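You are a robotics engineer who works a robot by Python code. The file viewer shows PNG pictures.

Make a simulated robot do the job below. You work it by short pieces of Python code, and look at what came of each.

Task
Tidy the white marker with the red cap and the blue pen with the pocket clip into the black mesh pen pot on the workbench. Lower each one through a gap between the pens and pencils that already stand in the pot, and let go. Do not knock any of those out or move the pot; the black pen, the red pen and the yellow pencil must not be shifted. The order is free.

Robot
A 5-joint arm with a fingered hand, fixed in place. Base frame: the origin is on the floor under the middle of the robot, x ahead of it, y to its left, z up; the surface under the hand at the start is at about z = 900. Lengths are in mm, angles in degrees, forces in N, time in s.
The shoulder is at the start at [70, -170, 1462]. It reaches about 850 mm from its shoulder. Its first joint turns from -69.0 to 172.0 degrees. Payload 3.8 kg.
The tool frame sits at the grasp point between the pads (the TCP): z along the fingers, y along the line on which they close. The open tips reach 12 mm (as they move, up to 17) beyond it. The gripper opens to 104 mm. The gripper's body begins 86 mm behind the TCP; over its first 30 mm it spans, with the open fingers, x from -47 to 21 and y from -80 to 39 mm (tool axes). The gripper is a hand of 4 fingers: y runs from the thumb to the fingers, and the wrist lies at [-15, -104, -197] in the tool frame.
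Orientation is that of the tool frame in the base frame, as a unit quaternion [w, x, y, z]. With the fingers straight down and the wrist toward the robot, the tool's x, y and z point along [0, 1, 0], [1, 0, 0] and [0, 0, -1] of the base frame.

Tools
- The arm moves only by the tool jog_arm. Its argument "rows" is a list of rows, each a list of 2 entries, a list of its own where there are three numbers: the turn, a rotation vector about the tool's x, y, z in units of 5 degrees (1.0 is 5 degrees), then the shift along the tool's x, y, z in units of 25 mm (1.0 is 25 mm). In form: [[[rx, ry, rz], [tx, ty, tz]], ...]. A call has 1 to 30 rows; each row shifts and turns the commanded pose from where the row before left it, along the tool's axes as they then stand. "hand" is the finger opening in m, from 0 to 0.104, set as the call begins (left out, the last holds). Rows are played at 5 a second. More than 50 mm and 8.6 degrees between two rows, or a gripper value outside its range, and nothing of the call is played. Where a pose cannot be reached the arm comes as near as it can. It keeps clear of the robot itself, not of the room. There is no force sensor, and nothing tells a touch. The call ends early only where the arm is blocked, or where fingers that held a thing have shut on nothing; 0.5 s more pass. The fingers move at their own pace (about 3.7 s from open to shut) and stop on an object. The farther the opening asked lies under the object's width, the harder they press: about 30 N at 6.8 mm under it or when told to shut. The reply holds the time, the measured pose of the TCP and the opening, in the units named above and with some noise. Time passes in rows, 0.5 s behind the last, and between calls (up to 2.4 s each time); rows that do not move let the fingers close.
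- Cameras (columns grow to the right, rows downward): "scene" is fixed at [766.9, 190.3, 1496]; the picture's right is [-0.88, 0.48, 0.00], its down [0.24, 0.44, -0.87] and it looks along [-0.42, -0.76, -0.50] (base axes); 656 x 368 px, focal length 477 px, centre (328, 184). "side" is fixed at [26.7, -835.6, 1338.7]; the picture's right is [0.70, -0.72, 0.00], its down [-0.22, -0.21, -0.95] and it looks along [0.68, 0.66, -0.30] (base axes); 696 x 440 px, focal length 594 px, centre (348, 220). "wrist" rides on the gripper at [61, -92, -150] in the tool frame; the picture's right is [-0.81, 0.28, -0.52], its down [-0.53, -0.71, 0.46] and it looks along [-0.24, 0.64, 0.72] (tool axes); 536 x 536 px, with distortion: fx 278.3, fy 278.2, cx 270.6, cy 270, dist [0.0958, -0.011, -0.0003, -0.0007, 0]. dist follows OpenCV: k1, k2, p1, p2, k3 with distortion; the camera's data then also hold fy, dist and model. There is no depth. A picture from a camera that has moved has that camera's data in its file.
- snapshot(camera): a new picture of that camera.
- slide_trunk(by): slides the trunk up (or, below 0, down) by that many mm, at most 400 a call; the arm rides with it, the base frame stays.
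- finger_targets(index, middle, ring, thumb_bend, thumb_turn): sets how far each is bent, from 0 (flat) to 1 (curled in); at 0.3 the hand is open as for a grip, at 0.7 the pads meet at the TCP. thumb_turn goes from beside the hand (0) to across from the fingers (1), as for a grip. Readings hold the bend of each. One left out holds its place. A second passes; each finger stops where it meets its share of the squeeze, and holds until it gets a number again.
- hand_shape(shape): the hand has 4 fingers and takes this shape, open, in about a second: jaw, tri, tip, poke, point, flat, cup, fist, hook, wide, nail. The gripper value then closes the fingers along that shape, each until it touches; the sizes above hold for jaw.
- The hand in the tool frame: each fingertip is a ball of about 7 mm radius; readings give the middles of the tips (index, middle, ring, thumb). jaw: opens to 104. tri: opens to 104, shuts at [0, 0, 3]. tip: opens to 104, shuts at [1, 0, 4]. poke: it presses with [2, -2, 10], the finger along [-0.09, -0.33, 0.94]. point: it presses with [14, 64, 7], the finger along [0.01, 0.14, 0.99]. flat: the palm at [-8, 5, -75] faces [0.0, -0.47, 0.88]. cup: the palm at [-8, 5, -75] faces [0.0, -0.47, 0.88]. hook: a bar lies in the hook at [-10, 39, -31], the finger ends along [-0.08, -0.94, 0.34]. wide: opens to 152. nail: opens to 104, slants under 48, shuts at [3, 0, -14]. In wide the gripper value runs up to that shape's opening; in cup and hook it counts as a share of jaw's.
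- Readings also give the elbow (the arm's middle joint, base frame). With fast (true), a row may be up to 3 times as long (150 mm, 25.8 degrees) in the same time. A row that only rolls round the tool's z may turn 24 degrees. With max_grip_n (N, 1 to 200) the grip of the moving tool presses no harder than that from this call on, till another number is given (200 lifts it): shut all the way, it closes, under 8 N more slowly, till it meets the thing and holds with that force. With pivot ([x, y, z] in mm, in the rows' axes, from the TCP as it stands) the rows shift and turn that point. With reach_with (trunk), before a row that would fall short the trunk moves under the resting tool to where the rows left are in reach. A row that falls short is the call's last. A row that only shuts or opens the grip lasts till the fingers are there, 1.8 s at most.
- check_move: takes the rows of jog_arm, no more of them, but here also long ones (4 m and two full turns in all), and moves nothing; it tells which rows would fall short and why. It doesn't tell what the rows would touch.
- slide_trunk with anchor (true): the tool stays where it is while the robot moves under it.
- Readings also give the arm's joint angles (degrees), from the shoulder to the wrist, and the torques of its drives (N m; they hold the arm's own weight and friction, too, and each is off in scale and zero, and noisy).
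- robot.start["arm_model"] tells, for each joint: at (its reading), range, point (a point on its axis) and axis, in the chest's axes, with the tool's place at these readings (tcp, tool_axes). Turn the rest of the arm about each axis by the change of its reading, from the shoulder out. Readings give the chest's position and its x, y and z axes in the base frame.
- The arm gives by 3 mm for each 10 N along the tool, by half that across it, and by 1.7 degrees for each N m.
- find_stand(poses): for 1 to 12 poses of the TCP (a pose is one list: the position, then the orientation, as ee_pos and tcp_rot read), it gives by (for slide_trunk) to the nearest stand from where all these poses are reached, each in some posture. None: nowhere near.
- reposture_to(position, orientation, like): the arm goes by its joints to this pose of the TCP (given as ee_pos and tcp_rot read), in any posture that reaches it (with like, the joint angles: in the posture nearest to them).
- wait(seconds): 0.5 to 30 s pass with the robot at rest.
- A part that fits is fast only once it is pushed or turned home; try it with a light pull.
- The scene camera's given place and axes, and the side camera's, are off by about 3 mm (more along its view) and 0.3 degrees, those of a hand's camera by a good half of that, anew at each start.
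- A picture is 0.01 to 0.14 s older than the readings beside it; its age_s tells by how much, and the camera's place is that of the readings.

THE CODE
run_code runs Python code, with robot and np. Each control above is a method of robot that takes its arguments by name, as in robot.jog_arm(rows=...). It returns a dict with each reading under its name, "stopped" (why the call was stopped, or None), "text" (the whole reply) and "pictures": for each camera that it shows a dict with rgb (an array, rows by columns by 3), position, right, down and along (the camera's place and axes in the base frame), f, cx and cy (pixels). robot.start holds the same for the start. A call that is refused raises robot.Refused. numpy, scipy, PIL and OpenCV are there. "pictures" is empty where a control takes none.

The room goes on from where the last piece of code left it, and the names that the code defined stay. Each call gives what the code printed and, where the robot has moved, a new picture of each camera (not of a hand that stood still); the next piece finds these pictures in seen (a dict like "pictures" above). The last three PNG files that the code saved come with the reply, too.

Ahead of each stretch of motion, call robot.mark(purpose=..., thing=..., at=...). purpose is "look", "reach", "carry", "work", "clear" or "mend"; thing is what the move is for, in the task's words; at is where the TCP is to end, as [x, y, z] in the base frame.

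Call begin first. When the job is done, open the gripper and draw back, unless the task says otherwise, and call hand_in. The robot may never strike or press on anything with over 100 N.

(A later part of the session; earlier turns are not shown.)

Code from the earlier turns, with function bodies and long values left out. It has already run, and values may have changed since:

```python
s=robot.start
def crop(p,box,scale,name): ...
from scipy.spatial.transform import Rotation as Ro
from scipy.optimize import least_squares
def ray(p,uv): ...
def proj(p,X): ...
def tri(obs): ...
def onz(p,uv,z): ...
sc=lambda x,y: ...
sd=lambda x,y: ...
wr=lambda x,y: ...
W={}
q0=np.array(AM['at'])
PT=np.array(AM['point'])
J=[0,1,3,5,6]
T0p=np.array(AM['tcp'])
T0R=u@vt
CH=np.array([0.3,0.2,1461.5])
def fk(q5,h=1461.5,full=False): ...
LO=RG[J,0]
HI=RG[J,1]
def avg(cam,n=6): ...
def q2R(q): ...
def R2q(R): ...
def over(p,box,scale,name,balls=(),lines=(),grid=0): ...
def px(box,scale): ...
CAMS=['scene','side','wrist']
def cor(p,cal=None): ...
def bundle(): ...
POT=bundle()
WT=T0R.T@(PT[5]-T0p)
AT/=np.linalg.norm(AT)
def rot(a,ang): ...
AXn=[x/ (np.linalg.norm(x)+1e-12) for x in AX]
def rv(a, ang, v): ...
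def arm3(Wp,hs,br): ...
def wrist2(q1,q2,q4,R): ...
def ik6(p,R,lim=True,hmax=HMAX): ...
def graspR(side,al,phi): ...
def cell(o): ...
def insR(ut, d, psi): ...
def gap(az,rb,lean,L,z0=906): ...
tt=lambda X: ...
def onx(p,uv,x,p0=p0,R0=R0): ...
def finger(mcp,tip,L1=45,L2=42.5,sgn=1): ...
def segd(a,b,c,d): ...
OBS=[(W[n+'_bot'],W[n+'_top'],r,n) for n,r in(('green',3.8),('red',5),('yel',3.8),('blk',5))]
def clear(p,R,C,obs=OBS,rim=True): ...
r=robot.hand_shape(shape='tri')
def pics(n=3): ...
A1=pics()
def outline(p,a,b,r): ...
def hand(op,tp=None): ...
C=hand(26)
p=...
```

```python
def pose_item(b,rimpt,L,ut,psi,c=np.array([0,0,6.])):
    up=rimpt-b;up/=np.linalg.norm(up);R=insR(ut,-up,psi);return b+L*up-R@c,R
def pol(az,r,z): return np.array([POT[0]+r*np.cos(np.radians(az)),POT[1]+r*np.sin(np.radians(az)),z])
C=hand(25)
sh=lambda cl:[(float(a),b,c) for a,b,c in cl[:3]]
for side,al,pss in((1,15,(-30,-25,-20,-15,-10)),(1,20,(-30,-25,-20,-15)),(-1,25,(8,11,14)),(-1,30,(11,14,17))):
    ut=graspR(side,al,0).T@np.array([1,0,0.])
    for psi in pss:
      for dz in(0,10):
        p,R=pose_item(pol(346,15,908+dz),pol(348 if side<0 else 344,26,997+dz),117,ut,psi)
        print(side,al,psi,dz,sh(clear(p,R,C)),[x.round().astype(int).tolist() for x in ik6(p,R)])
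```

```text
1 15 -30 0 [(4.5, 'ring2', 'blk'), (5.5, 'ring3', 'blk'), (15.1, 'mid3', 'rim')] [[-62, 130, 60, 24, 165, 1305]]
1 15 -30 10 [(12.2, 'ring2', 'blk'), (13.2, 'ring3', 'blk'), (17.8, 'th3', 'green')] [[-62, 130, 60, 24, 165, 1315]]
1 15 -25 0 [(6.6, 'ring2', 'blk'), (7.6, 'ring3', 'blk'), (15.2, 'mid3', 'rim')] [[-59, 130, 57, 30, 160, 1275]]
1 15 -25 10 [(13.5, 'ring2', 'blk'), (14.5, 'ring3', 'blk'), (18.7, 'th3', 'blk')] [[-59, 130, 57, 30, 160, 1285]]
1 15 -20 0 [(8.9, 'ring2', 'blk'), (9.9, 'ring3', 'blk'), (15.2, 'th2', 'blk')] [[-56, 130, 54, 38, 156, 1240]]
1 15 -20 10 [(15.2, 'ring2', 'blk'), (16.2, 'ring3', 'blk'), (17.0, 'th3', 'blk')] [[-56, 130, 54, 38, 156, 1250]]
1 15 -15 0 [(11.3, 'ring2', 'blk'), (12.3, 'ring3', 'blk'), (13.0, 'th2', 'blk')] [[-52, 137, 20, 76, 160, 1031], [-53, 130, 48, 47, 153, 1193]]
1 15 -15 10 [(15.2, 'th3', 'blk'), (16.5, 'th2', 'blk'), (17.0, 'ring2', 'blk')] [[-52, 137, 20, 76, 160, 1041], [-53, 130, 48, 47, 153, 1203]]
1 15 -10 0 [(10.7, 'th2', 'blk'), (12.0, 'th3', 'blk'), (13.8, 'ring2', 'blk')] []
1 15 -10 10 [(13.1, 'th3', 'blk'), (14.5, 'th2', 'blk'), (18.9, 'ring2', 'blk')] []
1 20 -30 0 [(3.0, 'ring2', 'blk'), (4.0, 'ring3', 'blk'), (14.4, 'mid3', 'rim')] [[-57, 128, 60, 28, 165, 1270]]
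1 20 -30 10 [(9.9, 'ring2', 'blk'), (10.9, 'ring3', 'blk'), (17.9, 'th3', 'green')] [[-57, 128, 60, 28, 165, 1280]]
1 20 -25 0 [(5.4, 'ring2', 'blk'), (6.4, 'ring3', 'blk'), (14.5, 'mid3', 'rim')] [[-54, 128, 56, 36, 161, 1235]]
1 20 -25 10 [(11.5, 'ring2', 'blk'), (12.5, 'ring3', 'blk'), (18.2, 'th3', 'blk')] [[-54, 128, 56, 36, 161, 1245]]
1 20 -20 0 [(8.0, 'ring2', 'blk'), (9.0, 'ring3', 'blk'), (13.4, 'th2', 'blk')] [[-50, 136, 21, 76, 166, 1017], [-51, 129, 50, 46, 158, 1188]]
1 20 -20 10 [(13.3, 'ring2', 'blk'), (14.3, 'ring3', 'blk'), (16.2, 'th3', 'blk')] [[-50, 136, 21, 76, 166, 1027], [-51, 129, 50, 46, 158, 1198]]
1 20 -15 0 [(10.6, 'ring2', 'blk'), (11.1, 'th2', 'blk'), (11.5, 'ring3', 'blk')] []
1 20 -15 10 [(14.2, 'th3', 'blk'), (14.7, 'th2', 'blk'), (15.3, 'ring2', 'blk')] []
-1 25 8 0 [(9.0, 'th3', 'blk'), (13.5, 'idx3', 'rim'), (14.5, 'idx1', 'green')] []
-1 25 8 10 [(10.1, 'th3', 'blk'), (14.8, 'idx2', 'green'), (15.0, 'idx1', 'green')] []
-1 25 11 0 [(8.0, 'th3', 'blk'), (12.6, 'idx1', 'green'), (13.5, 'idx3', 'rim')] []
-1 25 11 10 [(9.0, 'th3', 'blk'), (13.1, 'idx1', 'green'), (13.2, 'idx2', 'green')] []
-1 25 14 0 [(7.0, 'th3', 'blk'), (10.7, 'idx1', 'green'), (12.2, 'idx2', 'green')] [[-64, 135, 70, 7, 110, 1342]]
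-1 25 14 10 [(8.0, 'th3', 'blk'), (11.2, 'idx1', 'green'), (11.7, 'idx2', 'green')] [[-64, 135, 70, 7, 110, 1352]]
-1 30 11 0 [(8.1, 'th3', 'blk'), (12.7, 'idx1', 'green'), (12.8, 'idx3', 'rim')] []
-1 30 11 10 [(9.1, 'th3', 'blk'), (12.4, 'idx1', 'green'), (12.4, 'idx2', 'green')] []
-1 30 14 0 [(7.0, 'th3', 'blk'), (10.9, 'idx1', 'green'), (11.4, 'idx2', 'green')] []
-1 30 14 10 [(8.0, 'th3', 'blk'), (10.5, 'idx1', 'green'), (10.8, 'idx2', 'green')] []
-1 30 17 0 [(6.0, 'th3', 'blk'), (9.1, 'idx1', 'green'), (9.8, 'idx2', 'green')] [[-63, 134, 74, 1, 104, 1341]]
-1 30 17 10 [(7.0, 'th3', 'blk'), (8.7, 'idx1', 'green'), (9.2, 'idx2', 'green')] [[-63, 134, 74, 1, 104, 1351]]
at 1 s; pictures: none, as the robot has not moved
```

```python
def ik5(ct,ut,pt,d,h,qi,w=150):
    def f(q):
        p,R=fk(q,h);return np.r_[p+R@ct-pt,w*(R@ut-d)]
    o=least_squares(f,np.clip(qi,LO+.01,HI-.01),bounds=(LO,HI));return o.x,np.linalg.norm(o.fun)
def state(r):
    return np.array(r['ee_pos']),q2R(r['tcp_rot']),np.array(r['joint angles'])[J],r['chest position'][2]
def mkrows(p,R,poses):
    rows=[]
    for p2,R2 in poses:
        rows.append([(np.degrees(Ro.from_matrix(R.T@R2).as_rotvec())/5).tolist(),(R.T@(p2-p)/25).tolist()]);p,R=p2,R2
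    return rows
def rowmax(rows): 
    a=np.array(rows);return np.linalg.norm(a[:,0],axis=1).max()*5,np.linalg.norm(a[:,1],axis=1).max()*25
def ease(n,a=0.25):
    t=(np.arange(n)+.5)/n;v=np.minimum(1,np.minimum(t,1-t)/a);v=np.sin(v*np.pi/2);return np.cumsum(v)/v.sum()
ITEMS=[(W['pen_tip'],W['pen_btn'],4.7,'PEN'),(W['mk_cap']+[6,0,0],W['mk_end'],9.3,'MK')]
bx=[np.array(x,float) for x in([582,-377,973],[637,-377,973],[637,-283,973],[582,-283,973])]
BOX=[(bx[i],bx[(i+1)%4],2,'box') for i in range(4)]+[(bx[i]-[0,0,10],bx[(i+1)%4]-[0,0,10],2,'box') for i in range(4)]
p,R,q,h=state(r)
AL=26;UT=np.array([np.sin(np.radians(AL)),0,np.cos(np.radians(AL))]);CT=np.array([0,0.7,6.])
dm=W['mk_end']-W['mk_cap'];dm/=np.linalg.norm(dm)
G=np.array([561,-306.2,985.]);qg,e=ik5(CT,UT,G,dm,h,[-2,18,92,-45,140]);pg,Rg=fk(qg,h);print(qg,e,pg,Rg)
qp,e=ik5(CT,UT,G+[-32,0,8],dm,h,qg);print(qp,e)
poses=[fk(q+(qp-q)*t,h) for t in ease(22)]
for pp,RR in poses: print(pp,sh(clear(pp,RR,hand(50),OBS+ITEMS+BOX))[:2])
print(sh(clear(pg,Rg,hand(34),OBS+ITEMS+BOX)))
rows=mkrows(p,R,poses);print(rowmax(rows))
print(robot.check_move(rows=rows+mkrows(*poses[-1],[(pg,Rg)]))['text'])
print(fk(qp,h,True)[2])
```

```text
[ -2.04  18.01  92.68 -45.07 142.47] 4.788766996206324e-13 [ 555.6  -307.43  987.41] [[ 0.43 -0.01  0.9 ]
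 [-0.61 -0.73  0.29]
 [ 0.66 -0.68 -0.32]]
[ -7.86  20.12  99.73 -46.61 145.42] 2.42025975427144e-13
[ 537.69 -487.58 1152.98] [(64.6, 'mid3', 'green'), (68.3, 'idx3', 'green')]
[ 533.87 -495.99 1153.09] [(66.1, 'mid3', 'green'), (67.7, 'idx3', 'green')]
[ 527.52 -508.26 1152.37] [(68.8, 'idx3', 'green'), (70.4, 'mid3', 'green')]
[ 518.94 -522.13 1149.86] [(68.8, 'mid3', 'yel'), (72.9, 'idx3', 'green')]
[ 508.87 -535.18 1144.87] [(58.2, 'mid3', 'yel'), (66.7, 'idx3', 'yel')]
[ 498.49 -545.49 1137.4 ] [(49.3, 'mid3', 'yel'), (55.5, 'idx3', 'yel')]
[ 488.64 -552.26 1127.78] [(42.5, 'mid3', 'yel'), (45.8, 'idx3', 'yel')]
[ 479.74 -555.34 1116.31] [(37.4, 'idx3', 'yel'), (37.6, 'mid3', 'yel')]
[ 472.16 -554.65 1103.3 ] [(30.5, 'idx3', 'yel'), (34.9, 'mid3', 'yel')]
[ 466.22 -550.12 1089.15] [(26.4, 'idx3', 'yel'), (35.2, 'mid3', 'yel')]
[ 462.21 -541.71 1074.32] [(26.9, 'idx3', 'yel'), (39.3, 'mid3', 'yel')]
[ 460.34 -529.44 1059.27] [(32.6, 'idx3', 'yel'), (40.4, 'idx2', 'yel')]
[ 460.75 -513.38 1044.55] [(39.6, 'idx3', 'yel'), (45.9, 'idx2', 'yel')]
[ 463.51 -493.6  1030.68] [(39.0, 'idx3', 'rim'), (40.9, 'mid3', 'rim')]
[ 468.61 -470.27 1018.22] [(34.0, 'idx3', 'rim'), (40.7, 'mid3', 'rim')]
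[ 475.96 -443.55 1007.71] [(40.8, 'idx3', 'rim'), (47.1, 'idx2', 'rim')]
[ 485.4  -413.67  999.69] [(52.9, 'th3', 'PEN'), (58.7, 'idx3', 'rim')]
[ 496.19 -382.29  994.8 ] [(36.5, 'th3', 'PEN'), (51.9, 'mid3', 'PEN')]
[ 506.82 -352.79  993.1 ] [(21.6, 'idx3', 'PEN'), (25.2, 'mid3', 'PEN')]
[ 515.71 -328.68  993.62] [(1.7, 'idx3', 'PEN'), (15.6, 'mid3', 'PEN')]
[ 521.56 -312.92  994.83] [(5.5, 'idx3', 'PEN'), (13.6, 'idx2', 'PEN')]
[ 523.6  -307.44  995.41] [(9.5, 'idx3', 'PEN'), (13.7, 'idx2', 'PEN')]
[(-4.0, 'idx2', 'PEN'), (-3.2, 'idx1', 'PEN'), (4.1, 'idx3', 'PEN')]
(np.float64(7.862583429619142), np.float64(33.54541906629322))
every row is in reach
fingertips at the last pose, as now bent (base frame): [[562.0, -354.0, 954.0], [556.0, -344.0, 941.0], [500.0, -301.0, 992.0], [558.0, -263.0, 1027.0]]
[[  70.2   -99.8  1461.6 ]
 [  70.21 -169.   1461.61]
 [  56.03 -285.95 1141.79]
 [ 340.08 -279.5  1120.35]
 [ 379.51 -290.91 1083.56]]
at 1 s; pictures: scene, wrist, side
```

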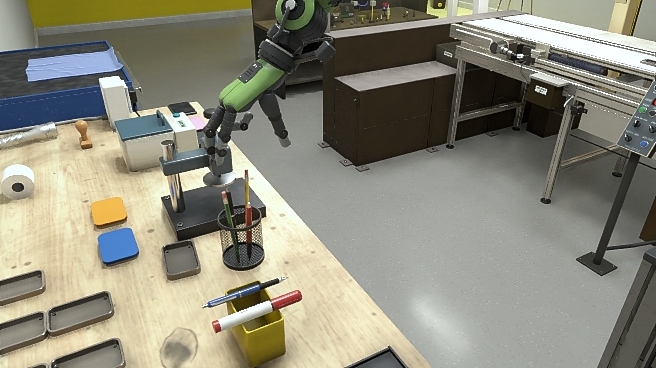

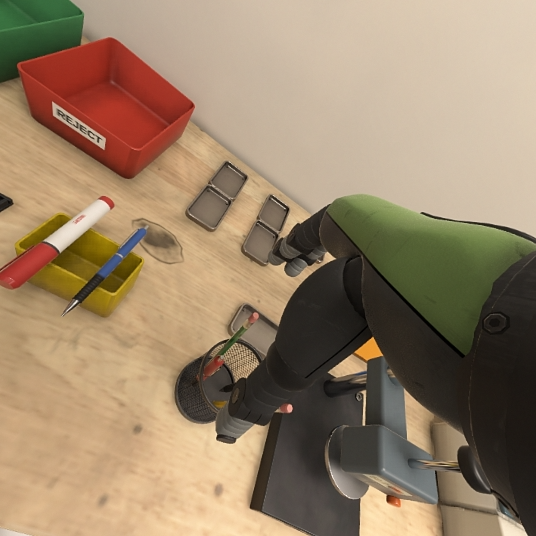

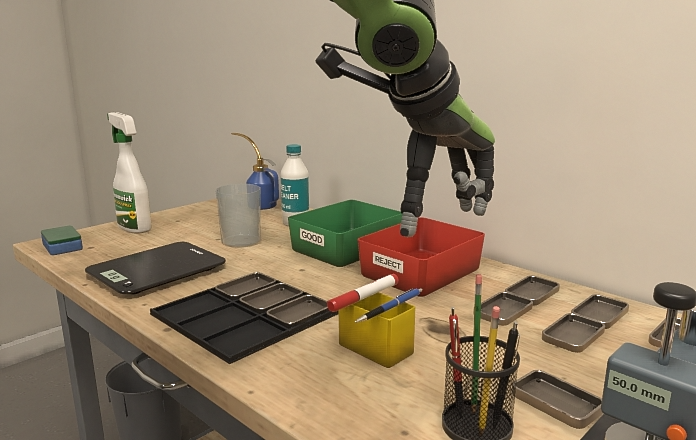

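```python
from scipy.optimize import minimize
Wr=cor(A1['wrist']);w8=px((0,185),8)
print('body end',onz(Wr,w8(1150,355),980.5),'clip',onz(Wr,w8(1108,355),984),onz(Wr,w8(952,503),984),'box far wall',onz(Wr,w8(850,424),975),onz(Wr,w8(1100,558),975))
def utp(al): return graspR(-1,al,0).T@np.array([-1,0,0.])
dp=W['pen_tip']-W['pen_btn'];dp[2]=0;dp/=np.linalg.norm(dp)
GP=np.array([658.5,-356.8,980.3]);CP=np.array([0,0,4.5])
for al in(84,86,88):
    for hh in(1300,1340,1380,1400):
        qg,e=ik5(CP,utp(al),GP,dp,hh,[58,18,40,-90,78]);pg,Rg=fk(qg,hh)
        print(al,hh,qg,round(e,2),'phi',np.degrees(np.arctan2(-Rg[2,1],-Rg[1,1])).round(1),sh(clear(pg,Rg,hand(32),ITEMS[1:]+BOX))[:2])
    for psi in(-110,-105,-100,-95,-90):
        pp,RR=pose_item(pol(162.5,17,912),pol(162.5,30,1005),119.5,utp(al),psi,CP)
        print('   ins',psi,sh(clear(pp,RR,hand(18))),[x.round().astype(int).tolist() for x in ik6(pp,RR)],pp+RR@WT,pp+RR@(WT+62*AT))
```

```text
body end [ 671.21 -355.51  980.5 ] clip [ 664.68 -351.95  984.  ] [ 628.9  -350.69  984.  ] box far wall [ 637.13 -331.57  975.  ] [ 638.37 -368.57  975.  ]
84 1300 [  55.73   19.06   51.3  -100.64   78.34] 0.0 phi 24.8 [(3.0, 'mid3', 'box'), (3.0, 'mid3', 'box')]
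84 1340 [ 53.86  18.5   46.95 -94.5   79.16] 0.0 phi 24.8 [(3.0, 'mid3', 'box'), (3.0, 'mid3', 'box')]
84 1380 [ 53.39  17.91  39.91 -87.09  79.71] 0.0 phi 25.1 [(3.0, 'mid3', 'box'), (3.0, 'mid3', 'box')]
84 1400 [ 54.02  17.63  34.69 -82.55  79.82] 0.0 phi 25.4 [(3.0, 'mid3', 'box'), (3.0, 'mid3', 'box')]
   ins -110 [(6.3, 'th3', 'red'), (9.7, 'mid3', 'yel'), (13.4, 'idx3', 'yel')] [] [ 378.68 -359.58  967.85] [ 411.09 -411.12  979.56]
   ins -105 [(7.4, 'th3', 'red'), (9.0, 'mid3', 'yel'), (12.5, 'idx3', 'yel')] [[-58, 128, 112, -104, -107, 1140]] [ 364.98 -373.31  966.6 ] [ 401.71 -421.74  978.76]
   ins -100 [(8.5, 'mid3', 'yel'), (8.6, 'th3', 'red'), (11.8, 'idx3', 'yel')] [] [ 352.49 -388.16  965.56] [ 393.28 -433.14  978.11]
   ins -95 [(7.8, 'mid3', 'yel'), (9.9, 'th3', 'red'), (11.3, 'idx3', 'yel')] [] [ 341.32 -404.05  964.73] [ 385.84 -445.23  977.63]
   ins -90 [(6.8, 'mid3', 'yel'), (10.1, 'mid2', 'yel'), (10.7, 'idx3', 'yel')] [] [ 331.54 -420.86  964.14] [ 379.46 -457.92  977.31]
86 1300 [  58.     19.02   46.97 -100.28   76.78] 0.0 phi 25.8 [(3.1, 'mid3', 'box'), (3.1, 'mid3', 'box')]
86 1340 [ 56.39  18.47  42.17 -93.93  77.53] 0.0 phi 25.7 [(3.1, 'mid3', 'box'), (3.1, 'mid3', 'box')]
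86 1380 [ 56.58  17.92  33.81 -85.86  77.95] 0.0 phi 26.1 [(3.1, 'mid3', 'box'), (3.1, 'mid3', 'box')]
86 1400 [ 58.22  17.68  26.51 -80.25  77.86] 0.0 phi 26.7 [(3.1, 'mid3', 'box'), (3.1, 'mid3', 'box')]
   ins -110 [(6.3, 'th3', 'red'), (9.9, 'mid3', 'yel'), (13.2, 'idx3', 'yel')] [] [ 376.7  -358.91  974.59] [ 409.48 -410.57  984.63]
   ins -105 [(7.4, 'th3', 'red'), (9.2, 'mid3', 'yel'), (12.3, 'idx3', 'yel')] [[-9, 108, 122, -88, -155, 951], [-58, 127, 113, -103, -109, 1145]] [ 362.97 -372.72  973.34] [ 400.08 -421.27  983.82]
   ins -100 [(8.6, 'mid3', 'yel'), (8.6, 'th3', 'red'), (11.7, 'idx3', 'yel')] [] [ 350.47 -387.68  972.31] [ 391.63 -432.75  983.18]
   ins -95 [(7.9, 'mid3', 'yel'), (9.9, 'th3', 'red'), (11.1, 'idx3', 'yel')] [] [ 339.28 -403.66  971.49] [ 384.18 -444.92  982.7 ]
   ins -90 [(7.0, 'mid3', 'yel'), (10.5, 'mid2', 'yel'), (10.6, 'idx3', 'yel')] [] [ 329.49 -420.57  970.89] [ 377.79 -457.7   982.38]
88 1300 [ 60.59  19.    41.89 -99.51  75.16] 0.0 phi 27.0 [(3.1, 'mid3', 'box'), (3.1, 'mid3', 'box')]
88 1340 [ 59.42  18.47  36.25 -92.76  75.81] 0.0 phi 26.9 [(3.1, 'mid3', 'box'), (3.1, 'mid3', 'box')]
88 1380 [ 61.38  18.01  24.29 -82.85  75.89] 0.0 phi 27.7 [(3.2, 'mid3', 'box'), (3.2, 'mid3', 'box')]
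88 1400 [ 64.36  17.92  14.02 -75.12  75.62] 1.67 phi 28.5 [(2.4, 'mid3', 'box'), (2.4, 'mid3', 'box')]
   ins -110 [(6.3, 'th3', 'red'), (10.1, 'mid3', 'yel'), (13.0, 'idx3', 'yel')] [] [ 374.95 -358.32  981.41] [ 408.04 -410.08  989.75]
   ins -105 [(7.4, 'th3', 'red'), (9.3, 'mid3', 'yel'), (12.2, 'idx3', 'yel')] [[-9, 107, 122, -88, -157, 966], [-57, 127, 114, -101, -111, 1150]] [ 361.2  -372.21  980.16] [ 398.62 -420.85  988.94]
   ins -100 [(8.6, 'th3', 'red'), (8.7, 'mid3', 'yel'), (11.5, 'idx3', 'yel')] [] [ 348.68 -387.23  979.12] [ 390.15 -432.4   988.3 ]
   ins -95 [(8.1, 'mid3', 'yel'), (9.9, 'th3', 'red'), (11.0, 'idx3', 'yel')] [] [ 337.48 -403.29  978.31] [ 382.69 -444.64  987.82]
   ins -90 [(7.1, 'mid3', 'yel'), (10.5, 'idx3', 'yel'), (10.9, 'mid2', 'yel')] [] [ 327.69 -420.28  977.71] [ 376.3  -457.48  987.51]
at 1 s; pictures: none, as the robot has not moved
```

```python
al=85
for rb,rr in((17,30),(20,28),(22,26)):
    print('rb',rb,rr)
    for psi in range(-150,-30,3):
        pp,RR=pose_item(pol(162.5,rb,912),pol(162.5,rr,1005),119.5,utp(al),psi,CP)
        o=[x.round().astype(int).tolist() for x in ik6(pp,RR)]
        if o: print('   ',psi,sh(clear(pp,RR,hand(18)))[:2],o)
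pp,RR=pose_item(pol(162.5,17,912),pol(162.5,30,1005),119.5,utp(al),-105,CP)
print(robot.find_stand(poses=[pp.tolist()+R2q(RR)])['text'])
qg,e=ik5(CP,utp(al),GP,dp,1380,[58,18,40,-90,78]);pg,Rg=fk(qg,1380)
print(robot.find_stand(poses=[pg.tolist()+R2q(Rg)])['text'])
```

```text
rb 17 30
    -108 [(6.7, 'th3', 'red'), (9.5, 'mid3', 'yel')] [[-28, 117, 121, -97, -135, 1019], [-36, 120, 119, -99, -127, 1051]]
    -105 [(7.4, 'th3', 'red'), (9.1, 'mid3', 'yel')] [[-58, 128, 113, -103, -108, 1142]]
    -57 [(-6.6, 'mid2', 'yel'), (-4.9, 'mid3', 'yel')] [[17, 38, 20, 64, 128, 1407]]
    -54 [(-8.1, 'mid2', 'yel'), (-5.9, 'mid3', 'yel')] [[13, 40, 28, 60, 131, 1390]]
    -51 [(-9.7, 'mid2', 'yel'), (-6.4, 'mid3', 'yel')] [[9, 43, 36, 57, 134, 1367]]
    -48 [(-11.3, 'mid2', 'yel'), (-6.4, 'mid3', 'yel')] [[7, 46, 42, 55, 137, 1341]]
    -45 [(-12.5, 'mid2', 'yel'), (-7.4, 'idx2', 'yel')] [[4, 50, 47, 53, 140, 1313]]
    -42 [(-10.9, 'mid2', 'yel'), (-9.1, 'idx2', 'yel')] [[3, 53, 51, 53, 144, 1283]]
    -39 [(-10.8, 'idx2', 'yel'), (-9.1, 'mid2', 'yel')] [[2, 57, 54, 52, 148, 1251]]
    -36 [(-12.4, 'idx2', 'yel'), (-7.4, 'mid2', 'yel')] [[1, 61, 57, 53, 152, 1217]]
    -33 [(-11.1, 'idx2', 'yel'), (-6.5, 'ring1', 'rim')] [[2, 66, 59, 53, 156, 1179]]
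rb 20 28
    -105 [(5.0, 'th3', 'red'), (7.5, 'mid3', 'yel')] [[-12, 109, 122, -88, -154, 974], [-56, 126, 114, -101, -111, 1145]]
    -60 [(-7.9, 'mid2', 'yel'), (-6.3, 'mid3', 'yel')] [[18, 36, 16, 62, 127, 1430]]
    -57 [(-9.4, 'mid2', 'yel'), (-7.2, 'mid3', 'yel')] [[14, 38, 25, 58, 129, 1414]]
    -54 [(-10.9, 'mid2', 'yel'), (-7.6, 'mid3', 'yel')] [[10, 41, 34, 55, 133, 1392]]
    -51 [(-12.4, 'mid2', 'yel'), (-7.9, 'idx2', 'yel')] [[7, 44, 41, 52, 136, 1366]]
    -48 [(-11.4, 'mid2', 'yel'), (-9.5, 'idx2', 'yel')] [[4, 48, 47, 50, 140, 1338]]
    -45 [(-11.2, 'idx2', 'yel'), (-9.7, 'mid2', 'yel')] [[2, 52, 51, 49, 143, 1308]]
    -42 [(-12.6, 'idx2', 'yel'), (-8.1, 'mid2', 'yel')] [[1, 56, 55, 49, 147, 1278]]
    -39 [(-10.9, 'idx2', 'yel'), (-6.3, 'mid2', 'yel')] [[0, 60, 57, 49, 151, 1245]]
    -36 [(-9.1, 'idx2', 'yel'), (-5.7, 'ring1', 'rim')] [[0, 64, 59, 50, 155, 1211]]
    -33 [(-7.3, 'idx2', 'yel'), (-7.0, 'ring1', 'rim')] [[0, 68, 61, 51, 160, 1172]]
rb 22 26
    -105 [(3.0, 'th3', 'red'), (6.1, 'mid3', 'yel')] [[-17, 109, 122, -88, -151, 1003], [-53, 125, 114, -98, -116, 1142]]
    -102 [(3.6, 'th3', 'red'), (5.7, 'mid3', 'yel')] [[-2, 99, 122, -81, -168, 963]]
    -60 [(-10.5, 'mid2', 'yel'), (-8.3, 'mid3', 'yel')] [[16, 37, 21, 57, 128, 1436]]
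    -57 [(-12.0, 'mid2', 'yel'), (-8.4, 'mid3', 'yel')] [[11, 39, 30, 53, 131, 1416]]
    -54 [(-12.0, 'mid2', 'yel'), (-9.7, 'idx2', 'yel')] [[8, 42, 39, 50, 134, 1391]]
    -51 [(-11.3, 'idx2', 'yel'), (-10.4, 'mid2', 'yel')] [[4, 46, 45, 47, 138, 1363]]
    -48 [(-12.4, 'idx2', 'yel'), (-8.7, 'mid2', 'yel')] [[2, 50, 51, 46, 142, 1333]]
    -45 [(-10.9, 'idx2', 'yel'), (-7.1, 'mid2', 'yel')] [[0, 54, 55, 45, 146, 1303]]
    -42 [(-9.2, 'idx2', 'yel'), (-5.4, 'mid2', 'yel')] [[-1, 58, 58, 45, 150, 1271]]
    -39 [(-7.4, 'idx2', 'yel'), (-4.9, 'ring1', 'rim')] [[-1, 62, 60, 46, 154, 1238]]
    -36 [(-6.2, 'ring1', 'rim'), (-5.7, 'idx2', 'yel')] [[-2, 66, 61, 47, 158, 1203]]
    -33 [(-7.5, 'ring1', 'rim'), (-6.0, 'ring2', 'rim')] [[-1, 70, 63, 49, 163, 1163]]
by: None
by: -200.0
at 1 s; pictures: scene, wrist, side
```

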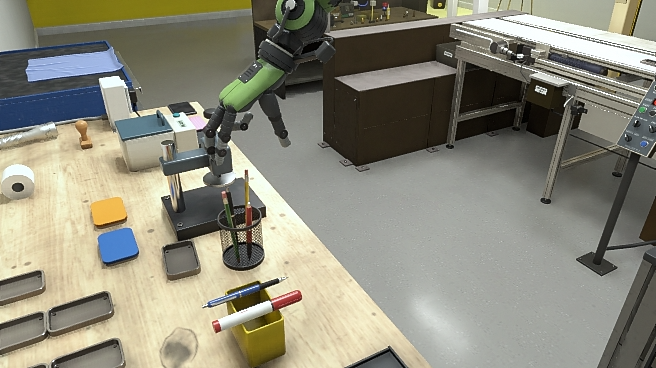

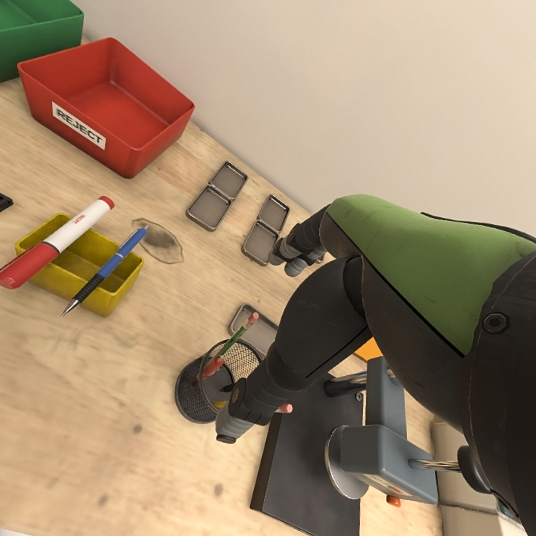

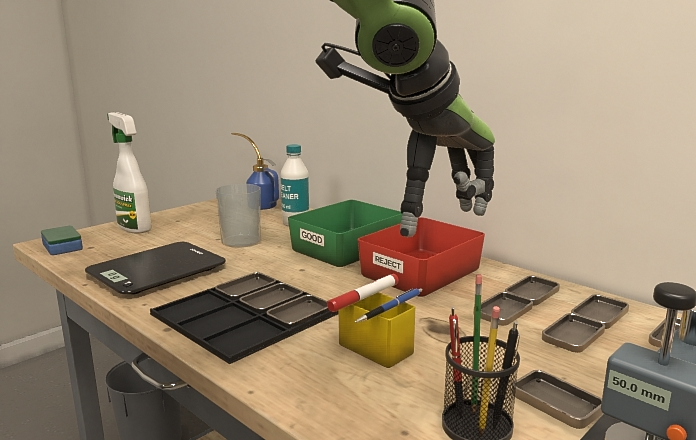

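```python
for hh in(1060,1100,1135):
    b=pol(162.5,17,912);up=pol(162.5,30,1005)-b;up/=np.linalg.norm(up)
    qi,e=ik5(CP,utp(85),b+119.5*up,-up,hh,[-50,125,114,-100,-115]);print(hh,qi,e,fk(qi,hh,True)[2][2])
    poses=[fk(q+(qi-q)*t,h) for t in np.linspace(0,1,31)[1:]]
    print(robot.check_move(rows=mkrows(p,R,poses))['text'])
poses=[fk(q+(qg-q)*t,h) for t in np.linspace(0,1,31)[1:]]
print(qg,robot.check_move(rows=mkrows(p,R,poses))['text'])
```

```text
1060 [ -38.38  120.84  118.96 -100.   -125.22] 2.2420804313695063e-12 [ 201.56 -460.46 1178.25]
every row is in reach
fingertips at the last pose, as now bent (base frame): [[503.0, -577.0, 1441.0], [507.0, -580.0, 1423.0], [481.0, -502.0, 1396.0], [540.0, -466.0, 1432.0]]
1100 [ -47.89  124.11  116.42 -102.02 -116.54] 2.6810181615728293e-13 [ 231.36 -450.06 1205.89]
every row is in reach
fingertips at the last pose, as now bent (base frame): [[504.0, -577.0, 1401.0], [508.0, -580.0, 1384.0], [480.0, -502.0, 1356.0], [539.0, -466.0, 1392.0]]
1135 [ -56.12  126.95  113.46 -103.2  -109.29] 2.306871072499781e-13 [ 256.18 -440.3  1224.35]
every row is in reach
fingertips at the last pose, as now bent (base frame): [[505.0, -578.0, 1366.0], [510.0, -581.0, 1349.0], [480.0, -504.0, 1321.0], [537.0, -466.0, 1357.0]]
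[ 54.88  17.91  37.08 -86.59  78.85] every row is in reach
fingertips at the last pose, as now bent (base frame): [[668.0, -410.0, 1039.0], [650.0, -409.0, 1036.0], [629.0, -372.0, 1112.0], [659.0, -304.0, 1090.0]]
at 1 s; pictures: scene, wrist, side
```

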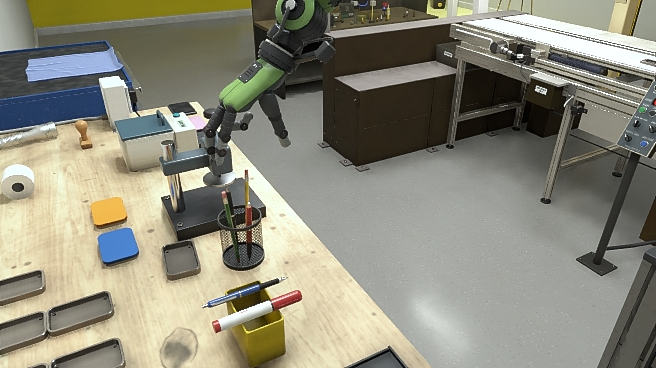

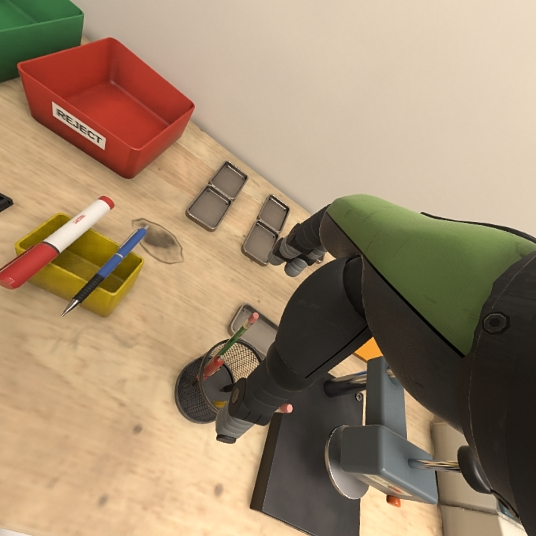

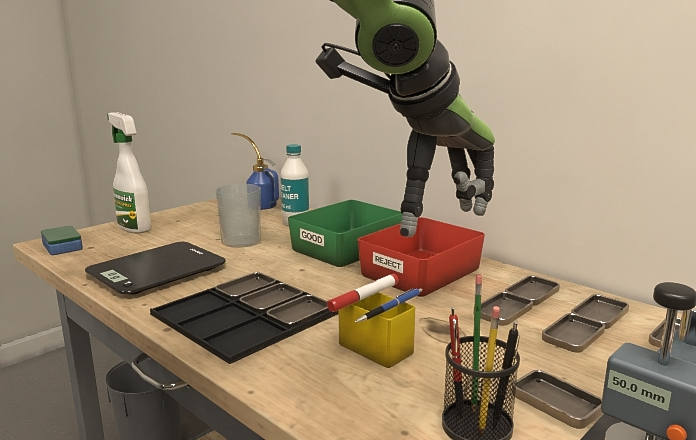

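```python
for hh in(1440,1400,1360,1300,1260,1200,1160,1135,1100,1060):
    a=fk(qi,hh);b=fk(q,hh)
    print(hh,robot.find_stand(poses=[a[0].tolist()+R2q(a[1])])['text'],'| start posture',robot.find_stand(poses=[b[0].tolist()+R2q(b[1])])['text'])
poses=[fk(q+(qi-q)*t,h) for t in np.linspace(0,1,29)[1:]]+[fk(qi,1135)]
print(robot.check_move(rows=mkrows(p,R,poses))['text'])
```

```text
1440 by: -200.0 | start posture by: None
1400 by: None | start posture by: None
1360 by: -100.0 | start posture by: -100.0
1300 by: None | start posture by: None
1260 by: -200.0 | start posture by: -200.0
1200 by: None | start posture by: None
1160 by: -300.0 | start posture by: -300.0
1135 by: None | start posture by: None
1100 by: None | start posture by: None
1060 by: -400.0 | start posture by: -400.0
would fall short: row 29 (row 29: the arm can't take that pose from this posture; short by 315.0 mm and 0.0 degrees; no clear posture reaches the last pose from here; with reach_with the robot looks for a place from which the rows are in reach)
fingertips at the last pose, as now bent (base frame): [[505.0, -579.0, 1039.0], [510.0, -581.0, 1022.0], [480.0, -504.0, 994.0], [538.0, -466.0, 1030.0]]
at 1 s; pictures: scene, wrist, side
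```

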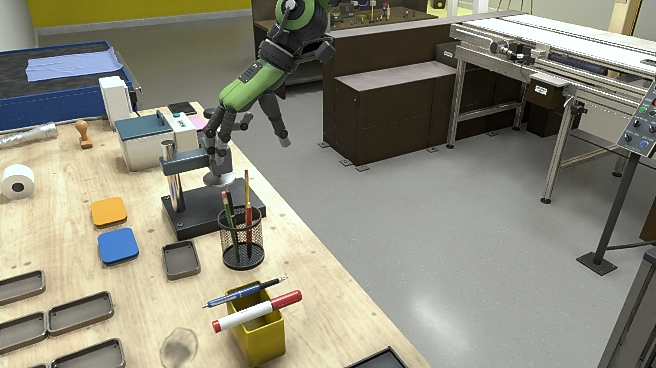

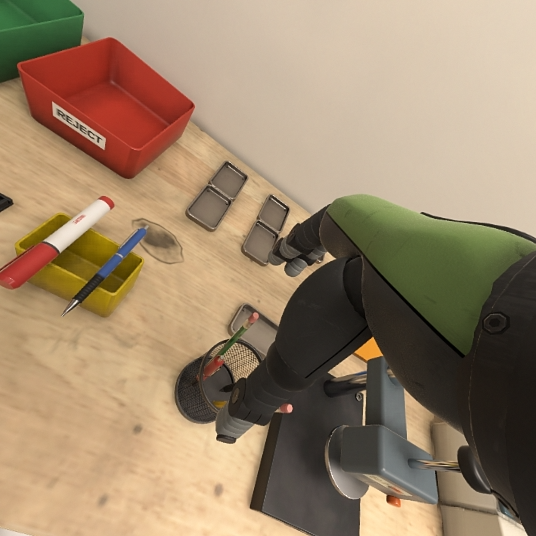

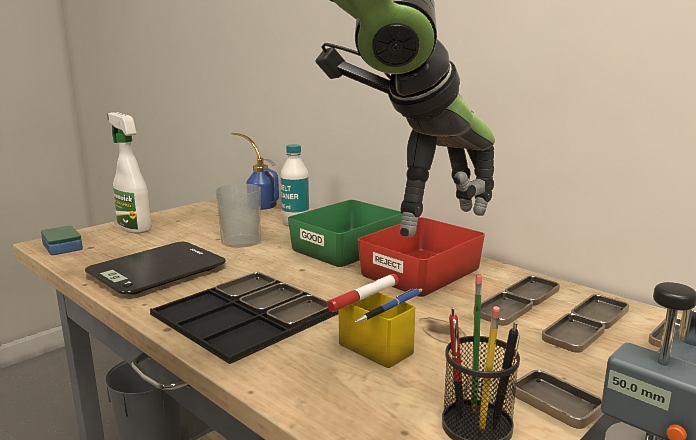

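```python
def rmat(a,ang):
    K=np.array([[0,-a[2],a[1]],[a[2],0,-a[0]],[-a[1],a[0],0]])
    return np.eye(3)+np.sin(ang)[:,None,None]*K+(1-np.cos(ang))[:,None,None]*(K@K)
def fkv(Q,h):
    n=len(Q);R=np.tile(np.eye(3),(n,1,1));t=np.zeros((n,3))
    for i,j in enumerate(J):
        Rj=rmat(AXn[j],np.radians(Q[:,i]-q0[j]));t=np.einsum('nij,nj->ni',R,PT[j]-Rj@PT[j])+t;R=R@Rj
    return R@T0p+t+[CH[0],CH[1],h],R@T0R
from scipy.special import comb
def bez(Cp,t):
    n=len(Cp)-1;return sum(comb(n,i)*(t**i*(1-t)**(n-i))[:,None]*Cp[i] for i in range(n+1))
def plan(qa,qb,h,pen,ref=np.zeros(3),nc=3):
    t=np.linspace(0,1,41)
    def f(x):
        Q=bez(np.vstack([qa,x.reshape(-1,5),qb]),t);P,R=fkv(Q,h)
        dR=Ro.from_matrix(np.transpose(R[:-1],(0,2,1))@R[1:]).as_rotvec()
        return np.r_[np.diff(P+R@ref,axis=0).ravel(),120*dR.ravel(),1.5*np.diff(Q,axis=0).ravel(),3*np.diff(P,2,axis=0).ravel(),
            3*np.maximum(0,LO+3-Q).ravel(),3*np.maximum(0,Q-HI+3).ravel(),3*np.maximum(0,17-Q[:,1]),pen(P,R,t)]
    x0=np.array([qa+(qb-qa)*(i+1)/(nc+1) for i in range(nc)]).ravel()
    return np.vstack([qa,least_squares(f,x0).x.reshape(-1,5),qb])
def sample(Cp,h,n,a=0.25):
    t=np.linspace(0,1,401);Q=bez(Cp,t);P,R=fkv(Q,h)
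    dR=np.degrees(Ro.from_matrix(np.transpose(R[:-1],(0,2,1))@R[1:]).magnitude())
    ds=np.sqrt((np.linalg.norm(np.diff(P,axis=0),axis=1)/35)**2+(dR/7)**2+(np.abs(np.diff(Q,axis=0)).max(1)/9)**2)
    S_=np.r_[0,np.cumsum(ds)];Q=bez(Cp,np.interp(ease(n,a),S_/S_[-1],t));P,R=fkv(Q,h);return Q,list(zip(P,R))
def high(P,R,t):
    z=np.interp(P[:,1],[-450,-370],[1135,1060]);return 1.0*np.maximum(0,z-P[:,2])
Cp=plan(q,qg,h,high);Q,poses=sample(Cp,h,24)
for qq,(pp,RR) in zip(Q,poses): print(qq.round(),pp.round(),sh(clear(pp,RR,hand(90),OBS+ITEMS+BOX))[:1])
rows=mkrows(p,R,poses);print(rowmax(rows));print(robot.check_move(rows=rows)['text'])
```

```text
[-52. 123.  85.   5. 124.] [ 538. -484. 1154.] [(63.5, 'mid3', 'green')]
[-50. 121.  87.   3. 123.] [ 533. -484. 1155.] [(66.8, 'mid3', 'green')]
[-47. 116.  90.  -1. 121.] [ 527. -483. 1157.] [(71.8, 'mid3', 'green')]
[-43. 110.  94.  -5. 119.] [ 521. -482. 1159.] [(77.6, 'mid3', 'green')]
[-39. 102.  97.  -9. 116.] [ 515. -480. 1160.] [(83.1, 'mid3', 'green')]
[-34.  94. 100. -14. 112.] [ 512. -476. 1159.] [(87.1, 'mid3', 'green')]
[-29.  86. 103. -19. 108.] [ 513. -472. 1158.] [(88.9, 'mid3', 'green')]
[-24.  77. 104. -24. 103.] [ 517. -466. 1155.] [(88.1, 'mid3', 'green')]
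[-19.  69. 106. -30.  99.] [ 524. -461. 1152.] [(84.4, 'mid3', 'green')]
[-13.  61. 106. -36.  94.] [ 534. -455. 1146.] [(77.4, 'mid3', 'green')]
[ -8.  53. 105. -42.  90.] [ 546. -448. 1139.] [(67.0, 'mid3', 'green')]
[ -2.  45. 104. -49.  86.] [ 560. -440. 1129.] [(54.7, 'mid3', 'green')]
[  4.  39. 102. -56.  83.] [ 574. -431. 1119.] [(44.0, 'mid3', 'green')]
[ 10.  34.  98. -63.  80.] [ 588. -421. 1108.] [(39.3, 'mid3', 'green')]
[ 16.  30.  94. -70.  78.] [ 601. -411. 1098.] [(42.9, 'mid3', 'green')]
[ 22.  27.  88. -76.  77.] [ 613. -401. 1090.] [(48.0, 'mid2', 'green')]
[ 28.  24.  81. -81.  76.] [ 624. -393. 1083.] [(54.0, 'mid1', 'green')]
[ 34.  22.  73. -85.  76.] [ 634. -386. 1079.] [(59.3, 'mid1', 'green')]
[ 39.  21.  65. -87.  77.] [ 642. -380. 1075.] [(65.4, 'mid1', 'green')]
[ 45.  20.  56. -88.  77.] [ 649. -374. 1072.] [(71.4, 'mid1', 'green')]
[ 49.  19.  49. -88.  78.] [ 653. -368. 1070.] [(71.0, 'mid3', 'box')]
[ 52.  18.  42. -87.  78.] [ 656. -364. 1068.] [(65.6, 'mid3', 'box')]
[ 54.  18.  38. -87.  79.] [ 658. -360. 1066.] [(62.0, 'mid3', 'box')]
[ 55.  18.  37. -87.  79.] [ 658. -359. 1066.] [(60.8, 'mid3', 'box')]
(np.float64(7.2800331451877565), np.float64(19.828302061544097))
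every row is in reach
fingertips at the last pose, as now bent (base frame): [[668.0, -410.0, 1039.0], [650.0, -409.0, 1036.0], [629.0, -372.0, 1112.0], [659.0, -304.0, 1090.0]]
at 1 s; pictures: scene, wrist, side
```

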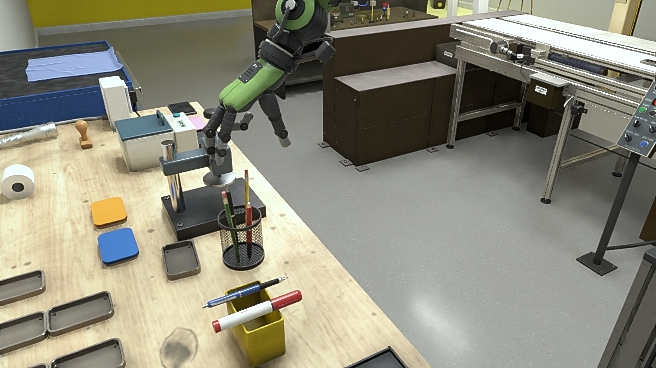

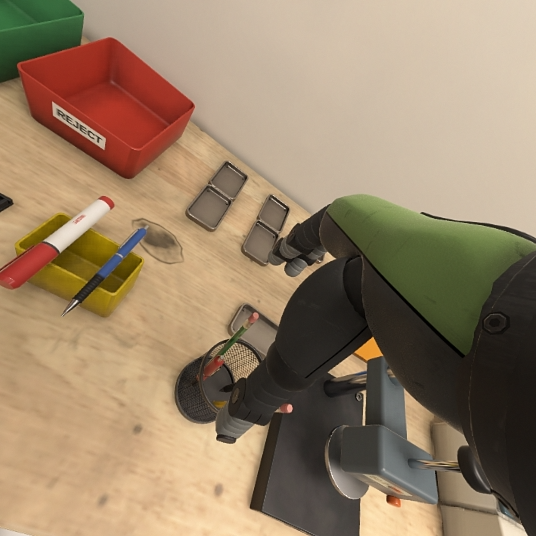

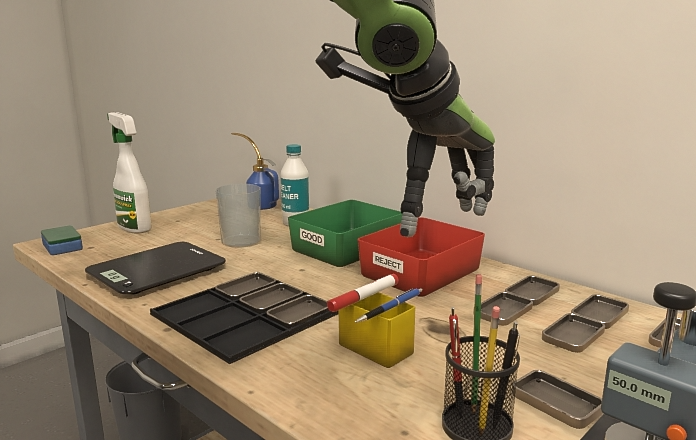

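```python
robot.mark(purpose="reach",thing="blue pen with the pocket clip",at=pg.round(0).tolist())
LOG=[s]
r=robot.jog_arm(rows=rows,hand=0.030);print(r['text']);LOG.append(r)
CMD=poses[-1]
def err(r,pose):
    p,R,q,h=state(r);print('pos err',p-pose[0],'rot err',np.degrees(Ro.from_matrix(R@pose[1].T).as_rotvec()),'| model',fk(q,h)[0]-p,np.degrees(Ro.from_matrix(fk(q,h)[1]@R.T).as_rotvec()))
err(r,CMD)
A2=pics()
p,R,q,h=state(r);tips=p+np.array(r['fingertips'])@R.T
def view(A,cam,X,half,scale,name,tips=(),segs=()):
    P=cor(A[cam]);c=proj(P,X)[0].astype(int)
    box=(int(c[0]-half),int(c[1]-half),int(c[0]+half),int(c[1]+half))
    over(P,box,scale,name,[(t,7) for t in tips],[outline(P,a,b,rr) for a,b,rr in segs]);print(name,cam,box,scale)
    return px(box,scale)
segs=[(W['mk_cap'],W['mk_end'],8.5),(W['pen_tip'],W['pen_btn'],4.7)]
va=view(A2,'scene',[620,-350,1020],70,7,'a.png',tips,segs);vb=view(A2,'side',[620,-350,1020],70,7,'b.png',tips,segs);vc=view(A2,'wrist',[630,-340,990],100,5,'c.png',tips,segs)
```

```text
time_s: 6.2
ee_pos: [658.9, -357.1, 1066.7]
tcp_rot: [-0.221, 0.974, -0.014, 0.044]
finger_gap: 27.4
shape: tri
bend: [0.59, 0.59, 0.95, 0.6, 1.0]
fingertips: [[9.2, 20.7, 3.9], [-9.0, 22.2, 3.7], [-25.5, -7.5, -54.8], [0.5, -23.0, 2.7]]
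joint angles: [54.8, 17.8, 0.0, 37.3, 0.0, -86.7, 79.0]
joint torques: [16.64, 3.53, -0.05, 4.85, -0.07, 0.15, -0.11]
elbow: [351.6, -272.7, 1299.4]
joints allow a turn about the tool's z of: [0.0, 0.0]
trunk travel left (down, up): [-914.0, 26.0]
chest position: [0.2, 0.3, 1461.5]
chest axes: [[1.0, 0.0, 0.0], [0.0, 1.0, 0.0002], [0.0, -0.0002, 1.0]]
pos err [0.81 1.63 0.86] rot err [ 0.02 -0.05 -0.08] | model [-0.52 -0.26 -0.78] [0.02 0.01 0.04]
a.png scene (169, 206, 309, 346) 7
b.png side (323, 204, 463, 344) 7
c.png wrist (161, 251, 361, 451) 5
at 6 s; pictures: scene, wrist, side, a.png, b.png, c.png
```

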